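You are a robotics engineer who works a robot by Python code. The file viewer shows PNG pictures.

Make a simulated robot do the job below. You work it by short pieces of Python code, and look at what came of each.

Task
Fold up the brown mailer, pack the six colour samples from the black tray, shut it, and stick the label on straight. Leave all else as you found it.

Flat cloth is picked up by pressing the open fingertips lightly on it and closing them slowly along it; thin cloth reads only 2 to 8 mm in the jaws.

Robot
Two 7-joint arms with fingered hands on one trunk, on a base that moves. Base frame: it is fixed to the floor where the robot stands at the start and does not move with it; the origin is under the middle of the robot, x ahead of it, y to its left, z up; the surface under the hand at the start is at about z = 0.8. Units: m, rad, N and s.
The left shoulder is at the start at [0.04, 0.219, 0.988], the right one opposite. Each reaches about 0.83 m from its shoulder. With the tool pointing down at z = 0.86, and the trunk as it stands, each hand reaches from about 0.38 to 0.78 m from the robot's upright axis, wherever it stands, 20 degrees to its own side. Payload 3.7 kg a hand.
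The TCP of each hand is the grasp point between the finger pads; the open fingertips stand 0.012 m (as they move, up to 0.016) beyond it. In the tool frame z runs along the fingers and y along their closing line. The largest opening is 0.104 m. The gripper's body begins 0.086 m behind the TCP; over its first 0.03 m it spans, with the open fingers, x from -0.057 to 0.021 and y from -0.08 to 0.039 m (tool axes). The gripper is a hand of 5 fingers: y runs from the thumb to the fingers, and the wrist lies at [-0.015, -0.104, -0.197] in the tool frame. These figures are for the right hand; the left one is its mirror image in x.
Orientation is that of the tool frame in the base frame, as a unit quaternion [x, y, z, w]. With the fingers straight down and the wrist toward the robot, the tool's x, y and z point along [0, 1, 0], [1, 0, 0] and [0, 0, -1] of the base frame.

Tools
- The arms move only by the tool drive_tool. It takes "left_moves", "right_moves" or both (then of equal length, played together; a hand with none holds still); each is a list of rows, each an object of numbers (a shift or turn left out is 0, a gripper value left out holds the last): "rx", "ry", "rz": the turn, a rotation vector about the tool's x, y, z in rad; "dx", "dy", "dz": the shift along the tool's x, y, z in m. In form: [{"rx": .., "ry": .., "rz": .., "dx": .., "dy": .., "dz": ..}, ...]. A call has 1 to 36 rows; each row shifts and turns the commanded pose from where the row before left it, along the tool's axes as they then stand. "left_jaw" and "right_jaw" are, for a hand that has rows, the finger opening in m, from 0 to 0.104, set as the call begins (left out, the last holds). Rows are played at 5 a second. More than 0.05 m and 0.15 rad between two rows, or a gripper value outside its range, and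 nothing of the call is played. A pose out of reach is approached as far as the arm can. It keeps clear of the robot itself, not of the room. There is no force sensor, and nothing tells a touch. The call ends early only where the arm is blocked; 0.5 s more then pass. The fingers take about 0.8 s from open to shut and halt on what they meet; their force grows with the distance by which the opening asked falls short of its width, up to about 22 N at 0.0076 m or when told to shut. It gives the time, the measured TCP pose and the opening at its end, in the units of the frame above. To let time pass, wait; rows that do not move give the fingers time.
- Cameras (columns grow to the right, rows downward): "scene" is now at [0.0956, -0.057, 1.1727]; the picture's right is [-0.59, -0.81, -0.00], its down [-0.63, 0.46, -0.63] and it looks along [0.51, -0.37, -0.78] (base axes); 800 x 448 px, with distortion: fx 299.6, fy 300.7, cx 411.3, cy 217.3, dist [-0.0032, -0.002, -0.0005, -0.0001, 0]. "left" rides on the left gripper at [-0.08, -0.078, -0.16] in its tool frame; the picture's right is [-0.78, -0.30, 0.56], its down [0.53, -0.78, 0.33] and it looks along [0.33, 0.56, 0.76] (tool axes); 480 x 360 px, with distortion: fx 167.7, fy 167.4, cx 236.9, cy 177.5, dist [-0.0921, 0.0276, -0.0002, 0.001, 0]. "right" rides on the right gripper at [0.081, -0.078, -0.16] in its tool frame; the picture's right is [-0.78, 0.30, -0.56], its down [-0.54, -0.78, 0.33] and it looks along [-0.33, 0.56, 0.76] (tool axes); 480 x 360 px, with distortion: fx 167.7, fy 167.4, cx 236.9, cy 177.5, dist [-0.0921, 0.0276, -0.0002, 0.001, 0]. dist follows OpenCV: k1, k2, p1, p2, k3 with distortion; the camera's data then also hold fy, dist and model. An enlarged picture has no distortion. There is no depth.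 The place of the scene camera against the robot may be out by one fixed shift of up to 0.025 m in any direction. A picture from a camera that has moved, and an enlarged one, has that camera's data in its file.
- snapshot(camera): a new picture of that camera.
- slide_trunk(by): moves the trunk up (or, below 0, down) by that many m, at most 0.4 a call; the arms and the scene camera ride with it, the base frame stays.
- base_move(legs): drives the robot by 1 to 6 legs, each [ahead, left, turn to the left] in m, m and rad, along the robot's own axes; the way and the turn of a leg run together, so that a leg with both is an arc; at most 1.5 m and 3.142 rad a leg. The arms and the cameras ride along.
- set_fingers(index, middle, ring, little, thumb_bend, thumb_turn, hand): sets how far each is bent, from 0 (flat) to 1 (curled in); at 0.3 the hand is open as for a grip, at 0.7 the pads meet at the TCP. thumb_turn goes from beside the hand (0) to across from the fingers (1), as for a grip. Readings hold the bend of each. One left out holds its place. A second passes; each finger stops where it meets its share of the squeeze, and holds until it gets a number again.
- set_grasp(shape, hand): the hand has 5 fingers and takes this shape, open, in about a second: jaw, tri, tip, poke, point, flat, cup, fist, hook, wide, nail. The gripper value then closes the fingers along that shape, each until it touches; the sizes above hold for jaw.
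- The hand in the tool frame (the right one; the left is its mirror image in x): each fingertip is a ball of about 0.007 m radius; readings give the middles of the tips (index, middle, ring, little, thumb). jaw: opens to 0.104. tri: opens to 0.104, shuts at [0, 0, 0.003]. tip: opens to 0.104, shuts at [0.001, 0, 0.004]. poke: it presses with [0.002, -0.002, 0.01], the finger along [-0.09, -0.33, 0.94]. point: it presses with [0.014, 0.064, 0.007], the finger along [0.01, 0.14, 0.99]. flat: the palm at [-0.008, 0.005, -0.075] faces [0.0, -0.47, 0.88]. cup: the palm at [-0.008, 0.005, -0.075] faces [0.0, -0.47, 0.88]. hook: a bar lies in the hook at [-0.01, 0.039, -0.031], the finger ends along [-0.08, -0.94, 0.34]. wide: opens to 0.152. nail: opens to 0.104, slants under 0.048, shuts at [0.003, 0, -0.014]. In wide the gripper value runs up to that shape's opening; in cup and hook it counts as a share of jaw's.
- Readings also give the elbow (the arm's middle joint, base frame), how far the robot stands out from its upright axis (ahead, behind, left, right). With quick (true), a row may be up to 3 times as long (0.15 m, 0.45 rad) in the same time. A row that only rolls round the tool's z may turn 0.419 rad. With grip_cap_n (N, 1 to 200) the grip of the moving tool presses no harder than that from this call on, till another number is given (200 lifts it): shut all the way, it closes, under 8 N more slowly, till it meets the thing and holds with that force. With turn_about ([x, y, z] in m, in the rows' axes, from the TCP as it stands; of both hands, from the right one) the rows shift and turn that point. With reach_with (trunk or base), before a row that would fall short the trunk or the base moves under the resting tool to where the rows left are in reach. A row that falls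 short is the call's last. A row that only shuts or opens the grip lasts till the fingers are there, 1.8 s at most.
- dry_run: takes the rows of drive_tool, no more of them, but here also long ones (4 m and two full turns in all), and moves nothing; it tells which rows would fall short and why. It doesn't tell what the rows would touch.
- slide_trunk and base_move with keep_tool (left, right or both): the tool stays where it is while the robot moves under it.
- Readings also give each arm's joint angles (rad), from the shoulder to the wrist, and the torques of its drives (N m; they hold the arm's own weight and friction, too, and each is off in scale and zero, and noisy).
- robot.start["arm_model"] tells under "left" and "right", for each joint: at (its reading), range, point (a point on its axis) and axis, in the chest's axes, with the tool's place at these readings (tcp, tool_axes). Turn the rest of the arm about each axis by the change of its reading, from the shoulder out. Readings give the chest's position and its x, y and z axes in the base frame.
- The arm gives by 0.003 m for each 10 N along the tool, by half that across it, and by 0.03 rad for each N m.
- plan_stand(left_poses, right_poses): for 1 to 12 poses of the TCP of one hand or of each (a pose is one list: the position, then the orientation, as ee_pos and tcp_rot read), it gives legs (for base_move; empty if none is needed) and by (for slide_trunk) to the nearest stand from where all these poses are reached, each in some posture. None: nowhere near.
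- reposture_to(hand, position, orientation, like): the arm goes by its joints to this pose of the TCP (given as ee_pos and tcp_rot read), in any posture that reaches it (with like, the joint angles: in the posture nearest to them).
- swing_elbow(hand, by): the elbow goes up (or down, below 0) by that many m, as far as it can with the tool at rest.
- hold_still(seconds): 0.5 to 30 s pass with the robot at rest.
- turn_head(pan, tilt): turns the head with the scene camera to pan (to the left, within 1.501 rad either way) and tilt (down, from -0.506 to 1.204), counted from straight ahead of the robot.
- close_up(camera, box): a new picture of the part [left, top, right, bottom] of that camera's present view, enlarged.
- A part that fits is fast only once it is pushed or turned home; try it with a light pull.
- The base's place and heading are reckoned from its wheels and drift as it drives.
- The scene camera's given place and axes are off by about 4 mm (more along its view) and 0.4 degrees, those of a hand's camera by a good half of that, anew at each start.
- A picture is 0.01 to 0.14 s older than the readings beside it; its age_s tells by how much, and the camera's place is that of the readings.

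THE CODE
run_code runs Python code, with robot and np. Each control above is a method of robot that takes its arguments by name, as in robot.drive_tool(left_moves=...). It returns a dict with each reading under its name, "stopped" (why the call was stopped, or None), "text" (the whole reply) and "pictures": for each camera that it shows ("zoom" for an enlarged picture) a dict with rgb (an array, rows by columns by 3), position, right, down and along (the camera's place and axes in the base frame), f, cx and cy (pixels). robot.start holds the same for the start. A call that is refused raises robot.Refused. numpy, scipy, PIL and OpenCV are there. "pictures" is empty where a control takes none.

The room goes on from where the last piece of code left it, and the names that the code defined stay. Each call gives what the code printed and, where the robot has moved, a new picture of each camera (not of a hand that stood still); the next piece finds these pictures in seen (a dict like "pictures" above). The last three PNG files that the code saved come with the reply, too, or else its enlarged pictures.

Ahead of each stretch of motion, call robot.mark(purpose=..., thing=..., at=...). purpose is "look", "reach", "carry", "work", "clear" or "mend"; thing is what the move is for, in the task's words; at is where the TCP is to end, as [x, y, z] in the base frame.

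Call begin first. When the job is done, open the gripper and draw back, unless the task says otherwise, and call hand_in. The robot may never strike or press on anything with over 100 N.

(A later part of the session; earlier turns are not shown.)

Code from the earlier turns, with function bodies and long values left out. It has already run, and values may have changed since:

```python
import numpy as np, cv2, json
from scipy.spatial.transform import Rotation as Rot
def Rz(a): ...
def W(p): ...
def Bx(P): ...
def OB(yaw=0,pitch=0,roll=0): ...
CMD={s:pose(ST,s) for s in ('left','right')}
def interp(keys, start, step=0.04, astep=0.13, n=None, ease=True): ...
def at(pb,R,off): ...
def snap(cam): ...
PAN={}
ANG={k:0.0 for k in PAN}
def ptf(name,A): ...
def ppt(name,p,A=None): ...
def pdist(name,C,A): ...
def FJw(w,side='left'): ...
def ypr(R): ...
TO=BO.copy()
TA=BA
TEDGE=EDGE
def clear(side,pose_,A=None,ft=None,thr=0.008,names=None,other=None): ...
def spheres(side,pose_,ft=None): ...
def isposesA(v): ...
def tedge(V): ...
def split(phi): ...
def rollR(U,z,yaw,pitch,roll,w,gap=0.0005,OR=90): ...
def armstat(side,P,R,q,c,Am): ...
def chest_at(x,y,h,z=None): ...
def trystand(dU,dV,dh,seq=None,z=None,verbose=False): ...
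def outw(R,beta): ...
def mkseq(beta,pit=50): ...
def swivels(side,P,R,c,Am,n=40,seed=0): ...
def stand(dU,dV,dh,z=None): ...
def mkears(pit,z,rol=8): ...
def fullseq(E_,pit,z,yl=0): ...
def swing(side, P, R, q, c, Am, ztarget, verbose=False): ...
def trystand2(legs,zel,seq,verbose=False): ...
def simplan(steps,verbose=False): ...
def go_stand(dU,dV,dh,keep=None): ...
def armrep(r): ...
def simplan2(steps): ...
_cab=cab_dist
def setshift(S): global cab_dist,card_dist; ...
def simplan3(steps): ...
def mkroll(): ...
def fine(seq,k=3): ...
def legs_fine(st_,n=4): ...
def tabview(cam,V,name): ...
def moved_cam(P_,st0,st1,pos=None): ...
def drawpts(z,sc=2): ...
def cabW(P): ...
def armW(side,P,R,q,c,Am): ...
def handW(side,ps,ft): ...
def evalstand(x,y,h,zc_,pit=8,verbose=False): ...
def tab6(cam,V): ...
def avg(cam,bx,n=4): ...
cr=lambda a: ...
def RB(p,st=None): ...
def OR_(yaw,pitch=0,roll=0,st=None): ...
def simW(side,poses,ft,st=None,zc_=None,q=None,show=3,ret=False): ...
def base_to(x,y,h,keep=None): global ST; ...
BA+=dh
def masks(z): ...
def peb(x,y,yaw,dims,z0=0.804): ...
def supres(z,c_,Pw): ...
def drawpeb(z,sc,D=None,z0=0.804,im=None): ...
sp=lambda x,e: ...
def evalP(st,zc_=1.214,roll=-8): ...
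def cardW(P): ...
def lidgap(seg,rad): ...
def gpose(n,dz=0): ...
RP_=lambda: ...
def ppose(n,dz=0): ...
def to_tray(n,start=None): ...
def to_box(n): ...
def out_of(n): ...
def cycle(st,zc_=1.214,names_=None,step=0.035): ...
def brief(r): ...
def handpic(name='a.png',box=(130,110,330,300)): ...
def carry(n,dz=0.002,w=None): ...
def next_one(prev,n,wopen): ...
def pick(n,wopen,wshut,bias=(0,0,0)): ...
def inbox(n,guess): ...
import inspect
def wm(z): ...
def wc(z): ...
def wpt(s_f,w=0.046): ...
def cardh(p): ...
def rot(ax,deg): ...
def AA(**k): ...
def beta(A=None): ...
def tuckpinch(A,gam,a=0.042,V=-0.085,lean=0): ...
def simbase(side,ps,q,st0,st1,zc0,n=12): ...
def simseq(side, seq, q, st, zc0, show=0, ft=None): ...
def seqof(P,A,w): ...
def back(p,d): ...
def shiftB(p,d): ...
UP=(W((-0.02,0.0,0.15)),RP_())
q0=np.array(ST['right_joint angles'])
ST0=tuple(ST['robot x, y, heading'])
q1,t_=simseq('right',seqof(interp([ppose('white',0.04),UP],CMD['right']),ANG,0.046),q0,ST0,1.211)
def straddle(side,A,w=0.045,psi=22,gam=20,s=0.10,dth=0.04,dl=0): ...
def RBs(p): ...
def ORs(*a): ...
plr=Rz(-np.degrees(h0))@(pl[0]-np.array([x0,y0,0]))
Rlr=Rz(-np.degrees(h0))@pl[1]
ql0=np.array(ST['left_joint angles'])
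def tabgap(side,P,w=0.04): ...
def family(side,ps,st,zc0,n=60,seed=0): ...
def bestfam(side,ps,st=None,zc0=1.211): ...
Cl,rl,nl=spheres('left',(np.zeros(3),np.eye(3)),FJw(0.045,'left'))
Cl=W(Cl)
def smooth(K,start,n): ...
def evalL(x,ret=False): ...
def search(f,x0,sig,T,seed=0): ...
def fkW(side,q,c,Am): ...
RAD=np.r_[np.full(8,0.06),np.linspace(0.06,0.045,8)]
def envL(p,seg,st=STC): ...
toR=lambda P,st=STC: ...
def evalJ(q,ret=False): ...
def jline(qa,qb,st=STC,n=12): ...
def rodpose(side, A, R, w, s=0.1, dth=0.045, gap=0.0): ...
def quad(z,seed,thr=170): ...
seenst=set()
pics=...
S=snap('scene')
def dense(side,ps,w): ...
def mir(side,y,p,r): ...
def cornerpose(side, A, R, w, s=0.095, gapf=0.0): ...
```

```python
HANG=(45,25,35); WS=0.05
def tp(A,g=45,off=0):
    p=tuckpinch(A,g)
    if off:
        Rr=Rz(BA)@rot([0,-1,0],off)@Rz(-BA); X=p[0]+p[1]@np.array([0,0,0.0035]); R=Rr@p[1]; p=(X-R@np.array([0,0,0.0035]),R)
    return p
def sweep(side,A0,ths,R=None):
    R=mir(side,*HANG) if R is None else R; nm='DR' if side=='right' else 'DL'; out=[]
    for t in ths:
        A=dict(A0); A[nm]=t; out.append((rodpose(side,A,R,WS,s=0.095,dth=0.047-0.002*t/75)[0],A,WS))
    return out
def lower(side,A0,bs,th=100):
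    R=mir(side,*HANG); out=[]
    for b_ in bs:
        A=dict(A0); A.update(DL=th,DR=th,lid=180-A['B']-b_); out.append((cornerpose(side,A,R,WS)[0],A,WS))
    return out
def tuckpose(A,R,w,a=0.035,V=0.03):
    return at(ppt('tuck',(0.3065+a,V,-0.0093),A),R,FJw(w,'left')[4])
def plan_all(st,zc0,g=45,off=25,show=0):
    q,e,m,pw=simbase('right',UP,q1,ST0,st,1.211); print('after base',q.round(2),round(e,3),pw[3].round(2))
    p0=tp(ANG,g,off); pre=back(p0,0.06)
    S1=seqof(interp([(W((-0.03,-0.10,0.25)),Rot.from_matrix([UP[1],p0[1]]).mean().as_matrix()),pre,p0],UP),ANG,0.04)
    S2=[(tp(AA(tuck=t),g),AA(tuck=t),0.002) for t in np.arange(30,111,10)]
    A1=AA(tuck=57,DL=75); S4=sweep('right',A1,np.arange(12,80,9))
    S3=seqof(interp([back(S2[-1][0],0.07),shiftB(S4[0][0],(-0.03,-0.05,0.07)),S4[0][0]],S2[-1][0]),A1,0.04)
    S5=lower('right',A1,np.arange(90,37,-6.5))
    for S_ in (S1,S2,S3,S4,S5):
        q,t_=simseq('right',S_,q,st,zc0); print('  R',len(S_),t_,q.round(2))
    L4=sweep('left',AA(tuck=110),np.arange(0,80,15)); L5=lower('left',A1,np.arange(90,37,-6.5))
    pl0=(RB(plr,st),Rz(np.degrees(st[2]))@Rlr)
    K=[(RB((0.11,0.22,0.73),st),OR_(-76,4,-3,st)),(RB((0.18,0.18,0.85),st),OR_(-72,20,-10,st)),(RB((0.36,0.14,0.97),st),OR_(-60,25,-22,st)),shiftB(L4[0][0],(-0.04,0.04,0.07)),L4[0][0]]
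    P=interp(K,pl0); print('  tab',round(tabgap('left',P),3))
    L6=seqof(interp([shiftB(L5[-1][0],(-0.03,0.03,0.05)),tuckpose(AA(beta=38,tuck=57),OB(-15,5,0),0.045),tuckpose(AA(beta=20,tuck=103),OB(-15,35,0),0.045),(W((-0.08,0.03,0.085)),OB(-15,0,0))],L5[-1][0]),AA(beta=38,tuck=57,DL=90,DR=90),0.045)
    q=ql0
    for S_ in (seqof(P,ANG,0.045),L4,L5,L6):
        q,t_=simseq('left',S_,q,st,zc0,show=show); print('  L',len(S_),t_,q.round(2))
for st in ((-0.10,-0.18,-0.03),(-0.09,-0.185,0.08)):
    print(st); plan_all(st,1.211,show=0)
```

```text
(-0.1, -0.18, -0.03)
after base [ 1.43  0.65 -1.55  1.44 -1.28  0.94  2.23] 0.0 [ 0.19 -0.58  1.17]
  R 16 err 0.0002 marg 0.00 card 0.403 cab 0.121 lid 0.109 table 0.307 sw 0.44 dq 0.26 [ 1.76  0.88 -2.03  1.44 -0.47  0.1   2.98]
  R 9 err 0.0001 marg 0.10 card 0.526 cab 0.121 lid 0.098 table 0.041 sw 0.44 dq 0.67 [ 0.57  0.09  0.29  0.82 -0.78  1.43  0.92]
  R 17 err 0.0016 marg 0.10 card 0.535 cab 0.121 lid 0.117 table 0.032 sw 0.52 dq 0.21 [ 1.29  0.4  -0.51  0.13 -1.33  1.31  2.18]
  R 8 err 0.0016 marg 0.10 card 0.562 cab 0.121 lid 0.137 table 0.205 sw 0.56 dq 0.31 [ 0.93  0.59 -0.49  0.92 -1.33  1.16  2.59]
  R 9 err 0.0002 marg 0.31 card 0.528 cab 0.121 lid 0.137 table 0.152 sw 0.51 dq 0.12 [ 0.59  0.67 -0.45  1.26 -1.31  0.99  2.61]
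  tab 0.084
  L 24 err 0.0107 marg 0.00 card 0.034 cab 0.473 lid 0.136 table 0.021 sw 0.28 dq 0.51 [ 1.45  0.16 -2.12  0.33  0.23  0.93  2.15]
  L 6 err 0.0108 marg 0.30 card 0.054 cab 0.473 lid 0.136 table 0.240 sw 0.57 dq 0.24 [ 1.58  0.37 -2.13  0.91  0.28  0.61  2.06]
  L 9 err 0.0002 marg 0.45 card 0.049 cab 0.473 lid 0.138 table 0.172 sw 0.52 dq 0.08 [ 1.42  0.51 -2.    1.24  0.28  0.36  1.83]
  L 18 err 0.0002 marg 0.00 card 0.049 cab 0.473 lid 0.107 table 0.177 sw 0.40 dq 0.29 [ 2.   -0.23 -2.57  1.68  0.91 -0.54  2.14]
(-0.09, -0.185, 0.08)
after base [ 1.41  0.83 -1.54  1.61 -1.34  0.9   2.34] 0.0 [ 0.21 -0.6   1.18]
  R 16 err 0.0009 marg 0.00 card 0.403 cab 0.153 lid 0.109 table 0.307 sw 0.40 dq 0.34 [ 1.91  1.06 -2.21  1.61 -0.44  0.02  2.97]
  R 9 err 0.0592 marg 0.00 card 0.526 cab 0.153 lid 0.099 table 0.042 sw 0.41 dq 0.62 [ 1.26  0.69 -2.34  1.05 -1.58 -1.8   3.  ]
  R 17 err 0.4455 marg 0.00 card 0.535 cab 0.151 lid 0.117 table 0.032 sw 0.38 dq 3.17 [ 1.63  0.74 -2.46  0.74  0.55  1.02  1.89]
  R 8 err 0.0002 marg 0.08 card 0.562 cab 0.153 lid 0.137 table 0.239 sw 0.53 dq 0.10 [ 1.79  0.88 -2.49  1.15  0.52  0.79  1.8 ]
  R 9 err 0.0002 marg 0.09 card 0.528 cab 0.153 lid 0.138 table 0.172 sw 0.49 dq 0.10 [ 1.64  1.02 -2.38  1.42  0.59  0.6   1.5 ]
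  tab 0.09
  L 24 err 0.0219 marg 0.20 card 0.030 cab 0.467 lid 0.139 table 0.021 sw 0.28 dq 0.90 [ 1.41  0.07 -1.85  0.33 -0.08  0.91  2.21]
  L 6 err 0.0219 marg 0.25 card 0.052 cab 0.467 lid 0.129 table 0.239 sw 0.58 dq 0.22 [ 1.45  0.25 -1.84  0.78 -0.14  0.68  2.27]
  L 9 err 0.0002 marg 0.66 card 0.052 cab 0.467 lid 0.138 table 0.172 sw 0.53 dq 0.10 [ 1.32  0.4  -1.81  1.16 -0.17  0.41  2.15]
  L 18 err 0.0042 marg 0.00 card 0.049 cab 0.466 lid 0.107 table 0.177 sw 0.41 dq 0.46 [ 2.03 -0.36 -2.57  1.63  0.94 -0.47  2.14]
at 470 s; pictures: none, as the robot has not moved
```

```python
def tp(A,g=45,off=0,V=-0.07,a=0.045):
    p=tuckpinch(A,g,a=a,V=V)
    if off:
        Rr=Rz(BA)@rot([0,-1,0],off)@Rz(-BA); X=p[0]+p[1]@np.array([0,0,0.0035]); R=Rr@p[1]; p=(X-R@np.array([0,0,0.0035]),R)
    return p
st=(-0.05,-0.19,-0.03); qb,e,m,pw=simbase('right',UP,q1,ST0,st,1.211); print(qb.round(2),pw[3].round(2))
for g in (55,70,85):
  for off,lag in ((25,10),(35,20)):
    p0=tp(ANG,g,off); pre=back(p0,0.05)
    P1=interp([(W((-0.03,-0.05,0.28)),Rot.from_matrix([UP[1],p0[1]]).mean().as_matrix()),pre,p0],UP); S1=seqof(P1,ANG,0.04)
    S2=[(tp(AA(tuck=t),g,-lag*(t-off)/(110-off)),AA(tuck=t),0.002) for t in np.linspace(off,110,9)]
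    A1=AA(tuck=57,DL=75); S4=sweep('right',A1,np.arange(12,80,9))
    S3=seqof(interp([back(S2[-1][0],0.06),shiftB(S4[0][0],(-0.05,-0.06,0.07)),S4[0][0]],S2[-1][0]),A1,0.04)
    S5=lower('right',A1,np.arange(90,37,-6.5)); q=qb; print(g,off,lag,ypr(p0[1]),ypr(S2[-1][0][1]),clear('right',p0,ANG,FJw(0.05,'right'),thr=0.012),clear('right',S2[-1][0],S2[-1][1],FJw(0.002,'right'),thr=0.025))
    for S_ in (S1,S2,S3,S4,S5):
        q,t_=simseq('right',S_,q,st,1.211); print('  R',len(S_),t_,q.round(2))
```

```text
[ 1.41  0.74 -1.56  1.69 -1.4   0.89  2.42] [ 0.22 -0.61  1.17]
55 25 10 [12.5 22.2 33. ] [35.  92.8 -2. ] {} {'lid': ('tip2', 23), 'tuck': ('tip2', -2)}
  R 15 err 0.0436 marg 0.00 card 0.399 cab 0.166 lid 0.111 table 0.309 sw 0.36 dq 0.56 [ 2.13  0.8  -2.46  1.76  0.12 -0.21  2.54]
  R 9 err 0.0002 marg 0.09 card 0.504 cab 0.166 lid 0.127 table 0.059 sw 0.36 dq 0.31 [ 1.12  0.79 -1.96  1.47 -1.68 -1.44  2.89]
  R 16 err 0.3057 marg 0.00 card 0.516 cab 0.166 lid 0.137 table 0.056 sw 0.40 dq 2.12 [ 1.57  0.77 -2.12  0.91  0.19  0.88  2.  ]
  R 8 err 0.0002 marg 0.42 card 0.562 cab 0.166 lid 0.137 table 0.239 sw 0.52 dq 0.08 [ 1.65  0.9  -2.14  1.26  0.17  0.67  1.98]
  R 9 err 0.0002 marg 0.43 card 0.528 cab 0.166 lid 0.138 table 0.172 sw 0.47 dq 0.09 [ 1.44  1.02 -2.04  1.51  0.22  0.49  1.73]
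55 35 20 [18.5 33.5 30.3] [34.8 84.6  3.7] {} {'lid': ('tip2', 21), 'tuck': ('tip2', -5), 'DR': ('tip3', 23)}
  R 15 err 0.0110 marg 0.00 card 0.399 cab 0.166 lid 0.112 table 0.309 sw 0.35 dq 0.73 [ 2.08  0.83 -2.46  1.83 -0.38 -0.39  2.89]
  R 9 err 0.0000 marg 0.06 card 0.504 cab 0.166 lid 0.142 table 0.087 sw 0.36 dq 0.16 [ 1.39  0.77 -2.33  1.62 -1.39 -1.48  2.89]
  R 15 err 0.3013 marg 0.00 card 0.515 cab 0.166 lid 0.137 table 0.089 sw 0.40 dq 2.16 [ 1.6   0.75 -2.21  0.91  0.28  0.88  1.95]
  R 8 err 0.0002 marg 0.34 card 0.562 cab 0.166 lid 0.137 table 0.239 sw 0.52 dq 0.08 [ 1.69  0.88 -2.23  1.26  0.26  0.67  1.92]
  R 9 err 0.0002 marg 0.35 card 0.528 cab 0.166 lid 0.138 table 0.172 sw 0.47 dq 0.09 [ 1.49  1.01 -2.12  1.51  0.32  0.49  1.66]
70 25 10 [ 6.6 19.6 18.9] [20.  93.3 -1.2] {} {'F': ('wrist', 9), 'tuck': ('tip2', -1), 'FR': ('wrist', 10), 'OR': ('wrist', 10), 'TR': ('wrist', 12), 'IR': ('wrist', 16)}
  R 15 err 0.0532 marg 0.00 card 0.399 cab 0.166 lid 0.113 table 0.123 sw 0.35 dq 0.96 [ 0.74 -0.18  0.22  1.83 -2.86  1.57  3.  ]
  R 9 err 0.0541 marg 0.00 card 0.452 cab 0.166 lid 0.152 table 0.037 sw 0.34 dq 0.50 [ 0.25  0.54 -0.63  1.58 -2.32 -0.82  2.81]
  R 17 err 0.2833 marg 0.00 card 0.460 cab 0.164 lid 0.137 table 0.054 sw 0.39 dq 2.01 [ 1.56  0.77 -2.12  0.91  0.19  0.88  2.  ]
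  R 8 err 0.0002 marg 0.43 card 0.562 cab 0.166 lid 0.137 table 0.239 sw 0.52 dq 0.08 [ 1.65  0.9  -2.14  1.26  0.16  0.67  1.98]
  R 9 err 0.0002 marg 0.43 card 0.528 cab 0.166 lid 0.138 table 0.172 sw 0.47 dq 0.09 [ 1.44  1.02 -2.04  1.51  0.22  0.48  1.73]
70 35 20 [ 9.8 30.  17.5] [19.9 83.9  2.2] {} {'tuck': ('tip2', -3)}
  R 15 err 0.0320 marg 0.00 card 0.399 cab 0.166 lid 0.114 table 0.108 sw 0.33 dq 0.98 [ 0.63 -0.2   0.22  1.91 -2.86  1.39  3.  ]
  R 9 err 0.0318 marg 0.00 card 0.452 cab 0.166 lid 0.153 table 0.038 sw 0.34 dq 0.44 [ 0.17  0.54 -0.53  1.74 -2.14 -0.57  2.67]
  R 16 err 0.2771 marg 0.00 card 0.460 cab 0.161 lid 0.137 table 0.084 sw 0.36 dq 1.91 [ 1.54  0.78 -2.07  0.91  0.14  0.87  2.02]
  R 8 err 0.0002 marg 0.48 card 0.562 cab 0.166 lid 0.137 table 0.239 sw 0.52 dq 0.08 [ 1.62  0.91 -2.09  1.26  0.11  0.66  2.01]
  R 9 err 0.0002 marg 0.48 card 0.528 cab 0.166 lid 0.138 table 0.172 sw 0.47 dq 0.09 [ 1.4   1.03 -1.99  1.51  0.17  0.48  1.77]
85 25 10 [ 1.6 18.5  4.7] [ 5.  93.4 -0.3] {} {'F': ('wrist', 12), 'tuck': ('tip1', 0), 'FR': ('wrist', 17), 'OR': ('wrist', 21), 'TR': ('wrist', 21), 'IR': ('wrist', 21)}
  R 15 err 0.1057 marg 0.00 card 0.399 cab 0.166 lid 0.115 table 0.127 sw 0.33 dq 0.86 [ 0.72 -0.08 -0.03  1.88 -2.86  1.59  3.  ]
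  R 9 err 0.1127 marg 0.00 card 0.402 cab 0.166 lid 0.158 table 0.036 sw 0.32 dq 0.38 [ 0.09  0.2  -0.34  1.61 -2.55 -0.7   2.65]
  R 18 err 0.0002 marg 0.05 card 0.406 cab 0.146 lid 0.137 table 0.041 sw 0.36 dq 0.34 [ 0.92  0.65 -0.54  0.92 -1.25  1.16  2.55]
  R 8 err 0.0002 marg 0.27 card 0.562 cab 0.166 lid 0.137 table 0.191 sw 0.52 dq 0.08 [ 0.76  0.75 -0.53  1.26 -1.26  1.03  2.73]
  R 9 err 0.0002 marg 0.21 card 0.528 cab 0.166 lid 0.137 table 0.158 sw 0.47 dq 0.09 [ 0.45  0.82 -0.49  1.51 -1.25  0.84  2.68]
85 35 20 [ 2.4 28.6  4.4] [ 5.  83.5  0.6] {} {'tuck': ('tip1', -1)}
  R 15 err 0.1094 marg 0.00 card 0.399 cab 0.166 lid 0.116 table 0.103 sw 0.32 dq 0.83 [ 0.6  -0.14  0.    1.98 -2.86  1.4   3.  ]
  R 9 err 0.1127 marg 0.00 card 0.402 cab 0.166 lid 0.157 table 0.035 sw 0.32 dq 0.28 [ 0.02  0.11 -0.22  1.78 -2.5  -0.38  2.55]
  R 17 err 0.0001 marg 0.12 card 0.405 cab 0.129 lid 0.137 table 0.036 sw 0.33 dq 0.21 [ 0.86  0.53 -0.23  0.92 -1.53  1.29  2.57]
  R 8 err 0.0002 marg 0.24 card 0.562 cab 0.166 lid 0.137 table 0.155 sw 0.52 dq 0.08 [ 0.68  0.57 -0.21  1.26 -1.54  1.23  2.77]
  R 9 err 0.0002 marg 0.16 card 0.528 cab 0.166 lid 0.137 table 0.110 sw 0.47 dq 0.09 [ 0.35  0.59 -0.15  1.51 -1.54  1.1   2.74]
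at 470 s; pictures: none, as the robot has not moved
```

```python
cS,AmS=chest_at(*st,1.211)
def jlineR(qa,qb,n=16,A=None,show=False):
    A=A or ANG; o=[]
    for t in np.linspace(0,1,n):
        p,pw,seg=fkW('right',qa*(1-t)+qb*t,cS,AmS); C,r_,nm=spheres('right',p,FJw(0.046,'right')); C=np.vstack([C,Bx(seg)]); r_=np.r_[r_,RAD]
        o.append((min((pdist(n_,C,A)-r_).min() for n_ in PAN),*Bx(p[0]),*ypr(p[1])))
    o=np.array(o)
    if show: print(o.round(3))
    return o[:,0].min()
for g,off in ((25,15),(45,20),(60,20)):
    p0=tp(ANG,g,off,V=-0.08); pre=back(p0,0.06); print(g,off,ypr(p0[1]),Bx(pre[0]).round(3))
    F=[f for f in family('right',pre,st,1.211,n=70) if f[3][5]<0 and f[1]>0.25]
    F=sorted(F,key=lambda f:f[0]); 
    for f in [F[int(k*(len(F)-1))] for k in (0.0,0.35,0.7)]:
        q=f[3]; print('  el',f[4].round(2),q.round(2),'jline %.3f'%jlineR(qb,q))
        S1=seqof(interp([p0],pre),ANG,0.04); S2=[(tp(AA(tuck=t),g,-8*(t-off)/(110-off),V=-0.08),AA(tuck=t),0.002) for t in np.linspace(off,110,9)]
        A1=AA(tuck=57,DL=75); S4=sweep('right',A1,np.arange(12,80,9))
        S3=seqof(interp([back(S2[-1][0],0.06),shiftB(S4[0][0],(-0.05,-0.06,0.07)),S4[0][0]],S2[-1][0]),A1,0.04)
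        S5=lower('right',A1,np.arange(90,37,-6.5))
        for S_ in (S1+S2,S3,S4+S5):
            q,t_=simseq('right',S_,q,st,1.211); print('      ',len(S_),t_,q.round(2))
```

```text
25 15 [17.5 19.4 63.7] [ 0.101 -0.138  0.3  ]
  el [ 0.2  -0.5   0.99] [ 0.71  0.26  0.33  1.46  1.13 -1.45  0.32] jline 0.024
       11 err 0.0002 marg 0.35 card 0.522 cab 0.166 lid 0.081 table 0.062 sw 0.45 dq 0.29 [ 0.57  0.01  0.55  0.97  1.98 -1.65 -1.74]
       16 err 0.0000 marg 0.29 card 0.536 cab 0.166 lid 0.099 table 0.060 sw 0.51 dq 0.13 [ 0.85  0.41  0.02  0.92  1.38 -1.42 -0.58]
       17 err 0.0002 marg 0.58 card 0.528 cab 0.166 lid 0.133 table 0.081 sw 0.47 dq 0.09 [ 0.34  0.37  0.1   1.51  1.38 -1.33 -0.42]
  el [ 0.15 -0.61  1.03] [ 0.68  0.68 -0.17  1.46  1.58 -1.01  0.42] jline 0.016
       11 err 0.0002 marg 0.48 card 0.522 cab 0.166 lid 0.081 table 0.062 sw 0.45 dq 0.36 [ 0.51  0.14  0.28  0.97  2.24 -1.53 -1.81]
       16 err 0.0000 marg 0.42 card 0.536 cab 0.166 lid 0.099 table 0.060 sw 0.51 dq 0.14 [ 0.87  0.56 -0.32  0.92  1.7  -1.25 -0.57]
       17 err 0.0002 marg 0.75 card 0.528 cab 0.166 lid 0.137 table 0.123 sw 0.47 dq 0.09 [ 0.37  0.66 -0.24  1.51  1.68 -1.02 -0.41]
  el [ 0.13 -0.68  1.13] [ 1.04  1.05 -0.99  1.46  2.24 -0.56  0.2 ] jline 0.013
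       11 err 0.0002 marg 0.38 card 0.522 cab 0.166 lid 0.081 table 0.062 sw 0.45 dq 0.35 [ 0.49  0.25  0.05  0.97  2.48 -1.44 -1.9 ]
       16 err 0.0000 marg 0.33 card 0.536 cab 0.166 lid 0.099 table 0.060 sw 0.51 dq 0.14 [ 0.94  0.67 -0.6   0.92  1.96 -1.13 -0.6 ]
       17 err 0.0002 marg 0.88 card 0.528 cab 0.166 lid 0.137 table 0.169 sw 0.47 dq 0.09 [ 0.48  0.86 -0.57  1.51  1.96 -0.8  -0.48]
45 20 [13.1 18.7 43.4] [ 0.094 -0.125  0.317]
  el [ 0.2 -0.5  1. ] [ 0.75  0.27  0.2   1.67  0.86 -1.52  0.35] jline 0.032
       11 err 0.0002 marg 0.33 card 0.521 cab 0.166 lid 0.111 table 0.046 sw 0.39 dq 0.41 [ 0.33 -0.07  0.44  1.31  2.12 -1.28 -1.91]
       16 err 0.0001 marg 0.35 card 0.530 cab 0.166 lid 0.129 table 0.045 sw 0.46 dq 0.17 [ 0.86  0.52 -0.22  0.92  1.61 -1.3  -0.57]
       17 err 0.0002 marg 0.71 card 0.528 cab 0.166 lid 0.137 table 0.109 sw 0.47 dq 0.09 [ 0.35  0.58 -0.14  1.51  1.6  -1.1  -0.4 ]
  el [ 0.14 -0.66  1.1 ] [ 0.91  0.93 -0.6   1.67  1.38 -0.85  0.68] jline 0.024
       11 err 0.0001 marg 0.63 card 0.521 cab 0.166 lid 0.111 table 0.057 sw 0.39 dq 0.25 [ 0.39  0.62 -0.63  1.31  0.33  1.01  0.46]
       16 err 0.0001 marg 0.61 card 0.530 cab 0.166 lid 0.129 table 0.053 sw 0.46 dq 0.27 [ 1.29  0.82 -1.49  0.91 -0.41  0.9   2.27]
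       17 err 0.0002 marg 0.62 card 0.528 cab 0.166 lid 0.137 table 0.172 sw 0.47 dq 0.09 [ 1.05  1.06 -1.48  1.51 -0.39  0.5   2.18]
  el [ 0.13 -0.69  1.19] [ 1.43  1.12 -1.37  1.67  1.64 -0.51  0.72] jline 0.022
       11 err 0.0002 marg 0.63 card 0.521 cab 0.166 lid 0.111 table 0.057 sw 0.39 dq 0.45 [ 0.26  0.33 -0.13  1.31 -0.3   1.    0.85]
       16 err 0.0001 marg 0.46 card 0.530 cab 0.166 lid 0.129 table 0.053 sw 0.46 dq 0.20 [ 1.1   0.78 -1.07  0.92 -0.78  0.98  2.42]
       17 err 0.0002 marg 0.40 card 0.528 cab 0.166 lid 0.137 table 0.172 sw 0.47 dq 0.09 [ 0.78  1.02 -1.07  1.51 -0.76  0.59  2.43]
60 20 [ 7.7 15.5 29.1] [ 0.092 -0.112  0.327]
  el [ 0.22 -0.5   1.02] [ 0.83  0.26  0.05  1.76  0.64 -1.63  0.39] jline 0.034
       11 err 0.0002 marg 0.45 card 0.497 cab 0.166 lid 0.133 table 0.051 sw 0.35 dq 0.58 [ 0.37  0.67 -0.78  1.47  0.76  0.95 -0.08]
       17 err 0.0002 marg 0.72 card 0.508 cab 0.166 lid 0.137 table 0.048 sw 0.42 dq 0.37 [ 1.4   0.81 -1.74  0.91 -0.18  0.87  2.17]
       17 err 0.0002 marg 0.78 card 0.528 cab 0.166 lid 0.137 table 0.172 sw 0.47 dq 0.09 [ 1.21  1.06 -1.7   1.51 -0.15  0.48  2.01]
  el [ 0.18 -0.64  1.1 ] [ 1.    0.81 -0.57  1.76  1.04 -1.17  0.8 ] jline 0.032
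       11 err 0.0002 marg 0.48 card 0.497 cab 0.166 lid 0.133 table 0.046 sw 0.35 dq 0.31 [ 0.14  0.19 -0.04  1.47 -0.31  0.82  0.64]
       17 err 0.0002 marg 0.51 card 0.508 cab 0.162 lid 0.137 table 0.043 sw 0.42 dq 0.24 [ 1.16  0.8  -1.22  0.91 -0.65  0.95  2.37]
       17 err 0.0002 marg 0.47 card 0.528 cab 0.166 lid 0.137 table 0.172 sw 0.47 dq 0.09 [ 0.87  1.04 -1.22  1.51 -0.63  0.55  2.35]
  el [ 0.16 -0.67  1.19] [ 1.38  1.01 -1.16  1.76  1.21 -0.87  0.97] jline 0.032
       11 err 0.0002 marg 0.26 card 0.497 cab 0.166 lid 0.133 table 0.038 sw 0.35 dq 0.66 [ 0.19 -0.14  0.35  1.47 -0.91  1.02  1.  ]
       17 err 0.0001 marg 0.27 card 0.508 cab 0.166 lid 0.137 table 0.035 sw 0.42 dq 0.21 [ 0.9   0.62 -0.47  0.92 -1.31  1.19  2.56]
       17 err 0.0002 marg 0.19 card 0.528 cab 0.166 lid 0.137 table 0.147 sw 0.47 dq 0.09 [ 0.42  0.77 -0.41  1.51 -1.31  0.9   2.7 ]
at 470 s; pictures: none, as the robot has not moved
```

```python
STC=st; cC,AmC=cS,AmS; PL0=(RB(plr,st),Rz(np.degrees(st[2]))@Rlr)
L4=sweep('left',AA(tuck=110),np.arange(0,80,15)); A1=AA(tuck=57,DL=75); L5=lower('left',A1,np.arange(90,37,-6.5))
L6=seqof(interp([shiftB(L5[-1][0],(-0.03,0.03,0.05)),tuckpose(AA(beta=38,tuck=57),OB(-15,5,0),0.045),tuckpose(AA(beta=20,tuck=103),OB(-15,35,0),0.045),(W((-0.08,0.03,0.085)),OB(-15,0,0))],L5[-1][0]),AA(beta=38,tuck=57,DL=90,DR=90),0.045)
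def tryL(K,show=0,rest=False):
    K=[(RBs(k[:3]),ORs(*k[3:])) for k in K]+[shiftB(L4[0][0],(-0.05,0.04,0.07))]
    P=interp(K,PL0); q=ql0; o=[]
    for p in P:
        q0=q; q,e,m,pw,seg,rad=armW('left',p[0],p[1],q,cC,AmC); o.append((m,*envL(p,seg,STC),np.abs(q-q0).max(),*toR(pw[3],STC)[0],*q))
    o=np.array(o); print(len(P),'marg %.2f tab %.3f card %.3f trunk %.3f'%tuple(o[:,:4].min(0)),'dq %.2f'%o[:,4].max(),'min|q6| %.2f'%np.abs(o[:,13]).min(),'el',o[-1,5:8].round(2),q.round(2))
    if show: print(o[::show].round(2))
    if rest:
        for S_ in (L4,L5,L6):
            q,t_=simseq('left',S_,q,STC,1.211); print('     L',len(S_),t_,q.round(2))
    return P
for K in ([(0.10,0.20,0.74,-72,25,-10),(0.16,0.16,0.86,-65,45,-20),(0.36,0.14,0.97,-55,35,-30)],
          [(0.10,0.20,0.74,-80,30,-25),(0.16,0.16,0.86,-80,45,-50),(0.36,0.14,0.97,-60,35,-45)],
          [(0.10,0.20,0.74,-75,35,0),(0.16,0.14,0.86,-70,65,0),(0.36,0.12,0.97,-60,55,-20)],
          [(0.10,0.20,0.74,-90,25,0),(0.16,0.14,0.86,-95,45,-20),(0.36,0.12,0.97,-80,45,-40)]):
    tryL(K,show=3)
```

```text
22 marg 0.27 tab 0.061 card 0.018 trunk 0.195 dq 0.37 min|q6| 0.07 el [0.28 0.42 1.16] [ 1.33  0.72 -1.35  1.24 -0.81  0.73  2.73]
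[[ 0.54  0.15  0.22  0.22  0.07  0.01  0.52  1.1  -0.25  1.25 -1.3   1.97 -0.3  -0.23  0.46]
 [ 0.54  0.11  0.18  0.2   0.15 -0.    0.52  1.12 -0.52  1.3  -0.88  1.97 -0.29  0.25  0.57]
 [ 0.52  0.07  0.16  0.2   0.13 -0.    0.52  1.13 -0.61  1.32 -0.69  2.   -0.04  0.57  0.54]
 [ 0.36  0.08  0.15  0.23  0.09  0.01  0.53  1.15 -0.63  1.39 -0.54  2.15  0.25  0.62  0.59]
 [ 0.3   0.11  0.11  0.29  0.31  0.05  0.53  1.14 -0.09  1.4  -0.67  2.21  0.01  0.36  1.3 ]
 [ 0.46  0.16  0.06  0.34  0.27  0.12  0.52  1.14  0.78  1.27 -1.18  2.06 -0.63  0.34  2.31]
 [ 0.32  0.2   0.02  0.43  0.14  0.21  0.48  1.14  1.17  1.   -1.34  1.69 -0.81  0.51  2.68]
 [ 0.27  0.23  0.04  0.44  0.11  0.28  0.42  1.16  1.33  0.72 -1.35  1.24 -0.81  0.73  2.73]]
24 marg 0.51 tab 0.045 card -0.003 trunk 0.195 dq 0.21 min|q6| 0.07 el [0.29 0.41 1.22] [ 1.61  0.71 -1.84  1.24 -0.27  0.61  2.42]
[[ 0.55  0.15  0.22  0.22  0.07  0.02  0.52  1.09 -0.19  1.25 -1.36  1.96 -0.23 -0.23  0.42]
 [ 0.61  0.11  0.17  0.21  0.16  0.06  0.52  1.12  0.32  1.32 -1.79  1.91 -0.05  0.26  0.51]
 [ 0.75  0.07  0.13  0.19  0.15  0.08  0.52  1.11  0.44  1.26 -1.82  1.76 -0.02  0.72  0.7 ]
 [ 0.65  0.04  0.1   0.21  0.12  0.09  0.52  1.12  0.59  1.31 -1.82  1.87  0.05  0.86  1.1 ]
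 [ 0.53  0.08  0.08  0.26  0.1   0.09  0.53  1.15  0.77  1.36 -1.75  1.98  0.11  0.76  1.4 ]
 [ 0.51  0.13  0.05  0.34  0.13  0.12  0.52  1.16  1.02  1.33 -1.68  2.    0.03  0.57  1.76]
 [ 0.69  0.17  0.01  0.4   0.11  0.18  0.5   1.17  1.33  1.14 -1.73  1.82 -0.16  0.49  2.14]
 [ 0.64  0.21  0.03  0.46  0.13  0.26  0.45  1.2   1.55  0.87 -1.82  1.48 -0.25  0.54  2.36]]
24 marg 0.32 tab 0.065 card 0.014 trunk 0.190 dq 0.36 min|q6| 0.05 el [0.29 0.42 1.2 ] [ 1.55  0.72 -1.73  1.24 -0.4   0.63  2.5 ]
[[ 0.55  0.16  0.23  0.22  0.08  0.01  0.52  1.09 -0.28  1.25 -1.27  1.96 -0.35 -0.23  0.48]
 [ 0.35  0.13  0.2   0.21  0.18 -0.04  0.51  1.11 -0.8   1.19 -0.57  1.92 -0.5   0.31  0.56]
 [ 0.36  0.1   0.18  0.19  0.14 -0.06  0.5   1.09 -0.79  1.08 -0.44  1.81 -0.38  0.77  0.48]
 [ 0.4   0.08  0.17  0.19  0.07 -0.07  0.48  1.07 -0.76  1.   -0.38  1.86 -0.24  1.01  0.47]
 [ 0.5   0.07  0.13  0.25  0.12 -0.05  0.49  1.06 -0.61  1.01 -0.35  2.02 -0.11  0.84  0.69]
 [ 0.4   0.12  0.09  0.27  0.16  0.02  0.5   1.06 -0.23  1.1  -0.45  2.12 -0.04  0.48  1.08]
 [ 0.53  0.17  0.04  0.34  0.36  0.14  0.5   1.1   0.68  1.15 -1.08  1.98 -0.2   0.28  1.74]
 [ 0.65  0.21  0.02  0.45  0.17  0.24  0.46  1.18  1.41  0.92 -1.64  1.57 -0.4   0.43  2.35]]
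23 marg 0.40 tab 0.063 card -0.015 trunk 0.184 dq 0.20 min|q6| 0.06 el [0.29 0.42 1.18] [ 1.46  0.73 -1.58  1.24 -0.57  0.66  2.6 ]
[[ 0.54  0.16  0.22  0.22  0.07  0.02  0.52  1.09 -0.22  1.25 -1.33  1.97 -0.28 -0.23  0.42]
 [ 0.53  0.12  0.19  0.2   0.15  0.04  0.53  1.12 -0.01  1.35 -1.42  1.98 -0.27  0.21  0.42]
 [ 0.55  0.08  0.13  0.19  0.2   0.06  0.53  1.12  0.2   1.35 -1.44  1.96 -0.35  0.61  0.66]
 [ 0.53  0.07  0.08  0.19  0.13  0.08  0.52  1.11  0.41  1.29 -1.41  1.99 -0.31  0.86  1.11]
 [ 0.58  0.09  0.04  0.28  0.14  0.11  0.51  1.11  0.62  1.24 -1.34  1.93 -0.23  0.84  1.52]
 [ 0.71  0.15 -0.    0.36  0.13  0.16  0.5   1.11  0.86  1.13 -1.33  1.8  -0.23  0.79  1.93]
 [ 0.72  0.19 -0.01  0.44  0.11  0.21  0.48  1.14  1.15  0.99 -1.42  1.62 -0.4   0.68  2.28]
 [ 0.43  0.22  0.04  0.45  0.12  0.28  0.43  1.18  1.43  0.77 -1.56  1.31 -0.55  0.65  2.57]]
at 470 s; pictures: none, as the robot has not moved
```

```python
for K in ([(0.10,0.24,0.74,-45,-5,-20),(0.16,0.17,0.86,-25,5,-50),(0.36,0.09,0.97,-35,20,-45)],
          [(0.09,0.24,0.73,-40,-15,-25),(0.15,0.17,0.86,-10,-5,-55),(0.36,0.08,0.97,-20,15,-50)],
          [(0.11,0.24,0.73,-35,0,-15),(0.18,0.17,0.86,-5,15,-45),(0.38,0.08,0.97,-20,25,-45)],
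          [(0.11,0.22,0.73,-30,0,-25),(0.18,0.13,0.86,5,10,-65),(0.38,0.06,0.97,-10,20,-60)]):
    tryL(K,show=3,rest=True)
```

```text
24 marg 0.00 tab 0.051 card 0.042 trunk 0.214 dq 0.36 min|q6| 0.00 el [0.31 0.37 1.3 ] [ 1.95  0.5  -2.57  1.24  0.73  0.7   1.81]
[[ 0.53  0.15  0.22  0.22  0.06  0.02  0.52  1.1  -0.21  1.25 -1.33  1.99 -0.23 -0.29  0.45]
 [ 0.4   0.1   0.17  0.23  0.11  0.04  0.53  1.14 -0.08  1.4  -1.34  2.12  0.09 -0.15  0.6 ]
 [ 0.32  0.06  0.14  0.23  0.13  0.05  0.54  1.17  0.18  1.51 -1.5   2.2   0.35  0.04  0.76]
 [ 0.25  0.05  0.14  0.22  0.12  0.04  0.54  1.19  0.22  1.56 -1.49  2.26  0.6   0.25  0.86]
 [ 0.17  0.07  0.14  0.24  0.12  0.05  0.54  1.18  0.37  1.51 -1.37  2.35  0.68  0.13  1.02]
 [ 0.2   0.13  0.12  0.28  0.17  0.12  0.52  1.16  1.04  1.33 -1.69  2.31  0.63 -0.06  1.31]
 [ 0.28  0.18  0.07  0.35  0.27  0.21  0.49  1.24  1.8   1.03 -2.28  2.03  0.91  0.14  1.31]
 [ 0.01  0.21  0.06  0.43  0.17  0.28  0.4   1.3   2.    0.64 -2.55  1.56  0.82  0.53  1.64]]
     L 6 err 0.0000 marg 0.05 card 0.066 cab 0.483 lid 0.134 table 0.238 sw 0.52 dq 0.41 [ 1.77  0.43 -2.43  1.26  0.81  0.54  1.64]
     L 9 err 0.0002 marg 0.18 card 0.038 cab 0.483 lid 0.138 table 0.172 sw 0.47 dq 0.07 [ 1.54  0.59 -2.2   1.5   0.88  0.31  1.27]
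     L 18 err 0.0001 marg 0.31 card 0.041 cab 0.483 lid 0.107 table 0.177 sw 0.36 dq 0.33 [ 1.46  0.23 -1.9   1.87  0.68 -1.22  1.6 ]
26 marg 0.00 tab 0.052 card 0.045 trunk 0.207 dq 1.04 min|q6| 0.00 el [0.29 0.41 1.21] [ 1.6   0.71 -1.83  1.24  2.86 -0.61 -0.71]
[[ 0.53  0.15  0.22  0.22  0.09  0.02  0.52  1.09 -0.19  1.25 -1.36  1.98 -0.2  -0.3   0.43]
 [ 0.42  0.1   0.17  0.23  0.21  0.05  0.53  1.12  0.14  1.36 -1.55  2.09  0.38 -0.25  0.37]
 [ 0.36  0.07  0.14  0.23  0.27  0.06  0.53  1.16  0.47  1.44 -1.77  2.15  1.13 -0.15  0.07]
 [ 0.    0.06  0.14  0.23  1.04  0.02  0.54  1.18 -0.85  1.49 -0.4   2.22  2.86 -0.15 -1.42]
 [ 0.    0.06  0.15  0.21  0.15 -0.06  0.52  1.15 -1.15  1.2   0.1   2.32  2.49 -0.24 -0.88]
 [ 0.1   0.09  0.15  0.25  0.68  0.05  0.53  1.15 -0.01  1.43 -0.89  2.41  2.73  0.11 -0.84]
 [ 0.    0.14  0.15  0.28  0.26  0.16  0.51  1.17  1.32  1.21 -1.95  2.36  2.86  0.34 -0.69]
 [ 0.    0.19  0.06  0.38  0.15  0.22  0.48  1.21  1.64  1.02 -2.03  1.95  2.86 -0.05 -0.59]
 [ 0.    0.22  0.06  0.45  0.22  0.28  0.43  1.22  1.61  0.77 -1.86  1.37  2.86 -0.52 -0.69]]
     L 6 err 0.0001 marg 0.00 card 0.027 cab 0.483 lid 0.134 table 0.238 sw 0.52 dq 0.41 [ 1.45  0.6  -1.78  1.26  2.83 -0.44 -0.75]
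     L 9 err 0.0002 marg 0.04 card 0.029 cab 0.483 lid 0.138 table 0.172 sw 0.47 dq 0.07 [ 1.26  0.68 -1.74  1.5   2.78 -0.23 -0.86]
     L 18 err 0.1816 marg 0.00 card 0.032 cab 0.435 lid 0.105 table 0.048 sw 0.32 dq 1.44 [ 0.22 -0.3  -0.55  1.87  2.86  1.58 -2.99]
26 marg 0.00 tab 0.049 card 0.034 trunk 0.193 dq 0.72 min|q6| 0.01 el [0.28 0.41 1.14] [ 1.25  0.69 -1.19  1.24  2.18 -0.79 -0.34]
[[ 0.54  0.15  0.22  0.22  0.06  0.01  0.51  1.09 -0.26  1.24 -1.29  1.98 -0.29 -0.28  0.49]
 [ 0.44  0.11  0.18  0.23  0.16 -0.    0.52  1.12 -0.56  1.31 -0.88  2.07 -0.41 -0.18  0.95]
 [ 0.15  0.08  0.14  0.22  0.18 -0.04  0.52  1.14 -1.    1.26 -0.34  2.17 -0.5  -0.12  1.33]
 [ 0.    0.06  0.14  0.21  0.08 -0.1   0.49  1.13 -1.15  1.03  0.01  2.27 -0.45  0.02  1.47]
 [ 0.    0.05  0.16  0.2   0.09 -0.16  0.44  1.1  -1.15  0.78  0.06  2.38 -0.41  0.05  1.59]
 [ 0.02  0.09  0.15  0.2   0.24 -0.06  0.49  1.07 -0.76  1.02 -0.22  2.49 -0.25 -0.3   1.68]
 [ 0.1   0.14  0.16  0.24  0.26  0.07  0.49  1.04  0.08  1.05 -0.68  2.42  0.15 -0.52  1.56]
 [ 0.48  0.18  0.08  0.36  0.41  0.18  0.49  1.12  0.99  1.06 -1.28  2.03  1.06 -0.28  0.95]
 [ 0.71  0.22  0.03  0.44  0.25  0.27  0.43  1.13  1.22  0.77 -1.22  1.39  2.15 -0.68 -0.25]]
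     L 6 err 0.0000 marg 0.64 card 0.008 cab 0.483 lid 0.134 table 0.238 sw 0.52 dq 0.41 [ 1.16  0.58 -1.26  1.26  2.12 -0.61 -0.34]
     L 9 err 0.0002 marg 0.78 card 0.028 cab 0.483 lid 0.138 table 0.172 sw 0.47 dq 0.07 [ 0.99  0.68 -1.34  1.5   2.03 -0.39 -0.32]
     L 18 err 0.0001 marg 0.50 card 0.030 cab 0.483 lid 0.107 table 0.177 sw 0.36 dq 0.60 [ 1.32  0.26 -1.75  1.87  0.62 -1.31  1.48]
29 marg 0.04 tab 0.040 card 0.025 trunk 0.185 dq 0.54 min|q6| 0.02 el [0.28 0.4  1.12] [ 1.15  0.66 -1.02  1.24  2.03 -0.86 -0.28]
[[ 0.54  0.15  0.22  0.22  0.04  0.01  0.51  1.09 -0.25  1.24 -1.3   1.97 -0.27 -0.28  0.48]
 [ 0.48  0.11  0.19  0.22  0.12  0.01  0.52  1.11 -0.42  1.3  -1.03  2.03 -0.25 -0.13  0.81]
 [ 0.4   0.08  0.15  0.23  0.14 -0.02  0.52  1.12 -0.75  1.27 -0.6   2.08 -0.21 -0.03  1.07]
 [ 0.14  0.07  0.14  0.22  0.09 -0.07  0.51  1.12 -1.02  1.14 -0.26  2.13 -0.1   0.09  1.2 ]
 [ 0.05  0.05  0.15  0.2   0.07 -0.12  0.48  1.11 -1.1   0.95 -0.15  2.19  0.01  0.2   1.26]
 [ 0.04  0.04  0.18  0.19  0.09 -0.17  0.42  1.08 -1.11  0.7  -0.15  2.26  0.09  0.23  1.31]
 [ 0.11  0.08  0.17  0.21  0.17 -0.1   0.43  1.02 -0.71  0.75 -0.26  2.41  0.16 -0.18  1.38]
 [ 0.14  0.13  0.17  0.26  0.2   0.03  0.43  0.97 -0.12  0.76 -0.46  2.37  0.33 -0.53  1.41]
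 [ 0.51  0.18  0.07  0.37  0.38  0.17  0.48  1.08  0.75  0.98 -1.01  2.    1.13 -0.33  0.92]
 [ 0.86  0.22  0.02  0.44  0.24  0.26  0.42  1.11  1.11  0.73 -1.03  1.38  2.   -0.76 -0.18]]
     L 6 err 0.0000 marg 0.79 card 0.008 cab 0.483 lid 0.134 table 0.224 sw 0.52 dq 0.41 [ 1.07  0.55 -1.09  1.26  1.95 -0.69 -0.27]
     L 9 err 0.0002 marg 0.95 card 0.028 cab 0.483 lid 0.138 table 0.172 sw 0.47 dq 0.07 [ 0.88  0.65 -1.17  1.5   1.86 -0.48 -0.23]
     L 18 err 0.0001 marg 0.50 card 0.031 cab 0.483 lid 0.107 table 0.177 sw 0.36 dq 0.44 [ 1.16  0.28 -1.57  1.87  0.53 -1.41  1.33]
at 470 s; pictures: none, as the robot has not moved
```

```python
STC=(-0.025,-0.21,-0.08); st=STC; cC,AmC=chest_at(*STC,1.211); cS,AmS=cC,AmC
Cr,rr_,nr=spheres('right',(np.zeros(3),np.eye(3)),FJw(0.046,'right')); Cr=W(Cr)
def env(side,q,st,A=None):
    A=A or ANG; c,Am=chest_at(*st,1.211); p,pw,seg=fkW(side,q,c,Am); C=p[0]+(Cl if side=='left' else Cr)@p[1].T; S_=np.vstack([C,seg]); R_=np.r_[rl,RAD]; Ct=(S_-TO)@Rz(TA); Sb=Bx(S_)
    return [(np.hypot(np.maximum(Ct[:,2],0),np.maximum(TEDGE-Ct[:,0],0))-R_).min(),(cardW(S_)-R_).min(),min((pdist(n_,Sb,A)-R_).min() for n_ in ('lid','tuck','DL','DR','F','OL','OR')),(cabW(S_)-R_).min(),(np.linalg.norm(np.vstack([C,seg[7:]])[:,:2]-np.array(st[:2]),axis=1)-np.r_[rl,RAD[7:]]).min(),*p[0],*pw[3]]
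def jl(side,qa,qb,sa,sb=None,n=13,show=False):
    sb=sb or sa; o=np.array([env(side,np.array(qa)*(1-t)+np.array(qb)*t,tuple(np.array(sa)*(1-t)+np.array(sb)*t)) for t in np.linspace(0,1,n)])
    if show: print(o.round(3))
    return 'tab %.3f card %.3f box %.3f cab %.3f trunk %.3f'%tuple(o[:,:5].min(0))
# ready postures at the closing stand
p0=tp(ANG,25,15,V=-0.08); RDY_R=(W((-0.02,-0.17,0.30)),p0[1])
qR=armW('right',*RDY_R,np.array([0.5,0.4,0.1,1.8,1.2,-1.3,0.3]),cC,AmC)[0]; print('qR',qR.round(2),np.round(env('right',qR,STC),3))
RDY_L=(W((-0.03,0.17,0.25)),mir('left',*HANG))
qL=armW('left',*RDY_L,np.array([0.1,0.2,0.1,2.0,1.2,-1.3,-0.3]),cC,AmC)[0]; print('qL',qL.round(2),np.round(env('left',qL,STC),3))
for xm in (-0.2,-0.26):
    STM=(xm,-0.08,0.0); print(xm,'left up',jl('left',ql0,qL,STM,show=(xm==-0.2)))
    print('   leg1 R',jl('right',qR,qR,ST0,STM),'| L',jl('left',ql0,ql0,ST0,STM)); print('   leg2 R',jl('right',qR,qR,STM,STC),'| L',jl('left',qL,qL,STM,STC))
for pt,ang in (((-0.04,0.05,0.16),None),((-0.06,0.12,0.2),None)):
    OUT=(W(pt),RP_()); qo,t_=simseq('right',seqof(interp([ppose('white',0.045),OUT],CMD['right']),ANG,0.046),q0,ST0,1.211); print(pt,t_,qo.round(2)); print(jl('right',qo,qR,ST0,show=True))
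```

```text
qR [ 0.31  0.44  0.34  2.    1.39 -1.4   0.58] [ 0.09   0.596  0.093  0.175  0.326  0.422 -0.458  1.1    0.093 -0.578  0.947]
qL [ 0.43  0.31  0.1   1.97  1.28 -1.55  0.06] [ 0.09   0.058  0.083  0.479  0.308  0.439 -0.118  1.05   0.183  0.093  0.946]
[[ 0.333  0.37   0.589  0.547  0.216 -0.172  0.191  0.642 -0.188  0.433  1.089]
 [ 0.253  0.294  0.519  0.547  0.227 -0.089  0.176  0.638 -0.182  0.423  1.066]
 [ 0.178  0.222  0.457  0.547  0.204 -0.013  0.164  0.646 -0.175  0.411  1.045]
 [ 0.113  0.155  0.404  0.547  0.202  0.053  0.152  0.664 -0.164  0.398  1.025]
 [ 0.056  0.097  0.358  0.547  0.221  0.11   0.141  0.69  -0.152  0.384  1.007]
 [ 0.01   0.053  0.319  0.547  0.25   0.157  0.129  0.722 -0.138  0.369  0.991]
 [-0.01   0.029  0.288  0.547  0.282  0.196  0.115  0.759 -0.123  0.353  0.977]
 [-0.007  0.03   0.263  0.547  0.311  0.226  0.101  0.801 -0.106  0.335  0.966]
 [ 0.034  0.033  0.243  0.547  0.336  0.248  0.086  0.847 -0.089  0.317  0.957]
 [ 0.082  0.04   0.227  0.547  0.34   0.262  0.072  0.896 -0.071  0.299  0.951]
 [ 0.132  0.054  0.226  0.547  0.328  0.268  0.06   0.947 -0.053  0.279  0.947]
 [ 0.182  0.074  0.244  0.547  0.317  0.265  0.052  1.    -0.034  0.259  0.945]
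 [ 0.228  0.099  0.274  0.547  0.308  0.255  0.049  1.05  -0.016  0.239  0.946]]
-0.2 left up tab -0.009 card 0.029 box 0.226 cab 0.547 trunk 0.202
   leg1 R tab 0.087 card 0.114 box 0.081 cab 0.100 trunk 0.326 | L tab 0.178 card 0.213 box 0.589 cab 0.547 trunk 0.216
   leg2 R tab 0.090 card 0.446 box 0.093 cab 0.100 trunk 0.326 | L tab 0.090 card 0.058 box 0.083 cab 0.479 trunk 0.308
-0.26 left up tab 0.009 card 0.058 box 0.255 cab 0.539 trunk 0.202
   leg1 R tab 0.087 card 0.110 box 0.081 cab 0.052 trunk 0.326 | L tab 0.178 card 0.213 box 0.630 cab 0.539 trunk 0.216
   leg2 R tab 0.090 card 0.464 box 0.093 cab 0.052 trunk 0.326 | L tab 0.090 card 0.058 box 0.083 cab 0.479 trunk 0.308
(-0.04, 0.05, 0.16) err 0.0000 marg 0.62 card 0.274 cab 0.330 lid 0.043 table 0.207 sw 0.44 dq 0.15 [ 1.3   1.94 -1.6   1.66 -0.8   1.24  1.31]
[[ 0.148  0.274  0.081  0.33   0.463  0.42  -0.237  0.96   0.119 -0.299  1.237]
 [ 0.19   0.274  0.019  0.367  0.47   0.516 -0.164  1.005  0.16  -0.299  1.235]
 [ 0.24   0.255  0.039  0.405  0.475  0.587 -0.089  1.06   0.199 -0.295  1.226]
 [ 0.293  0.258  0.07   0.441  0.478  0.637 -0.023  1.119  0.234 -0.287  1.21 ]
 [ 0.315  0.208  0.083  0.474  0.477  0.671  0.024  1.171  0.265 -0.275  1.19 ]
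 [ 0.304  0.18   0.099  0.499  0.462  0.695  0.053  1.208  0.29  -0.26   1.164]
 [ 0.275  0.176  0.107  0.517  0.453  0.71   0.067  1.225  0.309 -0.243  1.135]
 [ 0.243  0.186  0.111  0.53   0.449  0.718  0.076  1.221  0.322 -0.222  1.103]
 [ 0.21   0.2    0.112  0.538  0.44   0.714  0.084  1.2    0.327 -0.2    1.07 ]
 [ 0.176  0.207  0.109  0.544  0.419  0.695  0.095  1.171  0.324 -0.176  1.036]
 [ 0.144  0.199  0.084  0.547  0.393  0.661  0.106  1.141  0.315 -0.151  1.004]
 [ 0.114  0.173  0.072  0.549  0.362  0.614  0.115  1.117  0.299 -0.124  0.974]
 [ 0.087  0.118  0.081  0.55   0.326  0.556  0.115  1.1    0.277 -0.096  0.947]]
tab 0.087 card 0.118 box 0.019 cab 0.330 trunk 0.326
(-0.06, 0.12, 0.2) err 0.0000 marg 0.55 card 0.264 cab 0.311 lid 0.043 table 0.207 sw 0.37 dq 0.17 [ 1.31  2.02 -1.47  1.96 -0.87  1.18  1.58]
[[ 0.188  0.264  0.111  0.311  0.458  0.405 -0.165  1.     0.096 -0.295  1.245]
 [ 0.231  0.209  0.083  0.348  0.466  0.481 -0.093  1.047  0.139 -0.299  1.244]
 [ 0.281  0.185  0.108  0.387  0.455  0.538 -0.022  1.103  0.18  -0.297  1.236]
 [ 0.334  0.209  0.13   0.425  0.436  0.58   0.036  1.162  0.219 -0.291  1.221]
 [ 0.341  0.193  0.141  0.46   0.42   0.611  0.075  1.216  0.253 -0.281  1.201]
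 [ 0.315  0.177  0.147  0.489  0.411  0.637  0.094  1.255  0.281 -0.267  1.175]
 [ 0.284  0.182  0.143  0.511  0.408  0.66   0.098  1.272  0.303 -0.249  1.144]
 [ 0.251  0.197  0.136  0.525  0.412  0.678  0.096  1.266  0.317 -0.229  1.111]
 [ 0.216  0.212  0.13   0.536  0.421  0.685  0.094  1.239  0.324 -0.206  1.076]
 [ 0.181  0.211  0.114  0.542  0.422  0.677  0.098  1.201  0.323 -0.181  1.041]
 [ 0.147  0.202  0.086  0.546  0.395  0.651  0.106  1.161  0.315 -0.154  1.007]
 [ 0.115  0.173  0.073  0.549  0.363  0.61   0.113  1.126  0.299 -0.126  0.975]
 [ 0.087  0.118  0.081  0.55   0.326  0.556  0.115  1.1    0.277 -0.096  0.947]]
tab 0.087 card 0.118 box 0.073 cab 0.311 trunk 0.326
at 470 s; pictures: none, as the robot has not moved
```

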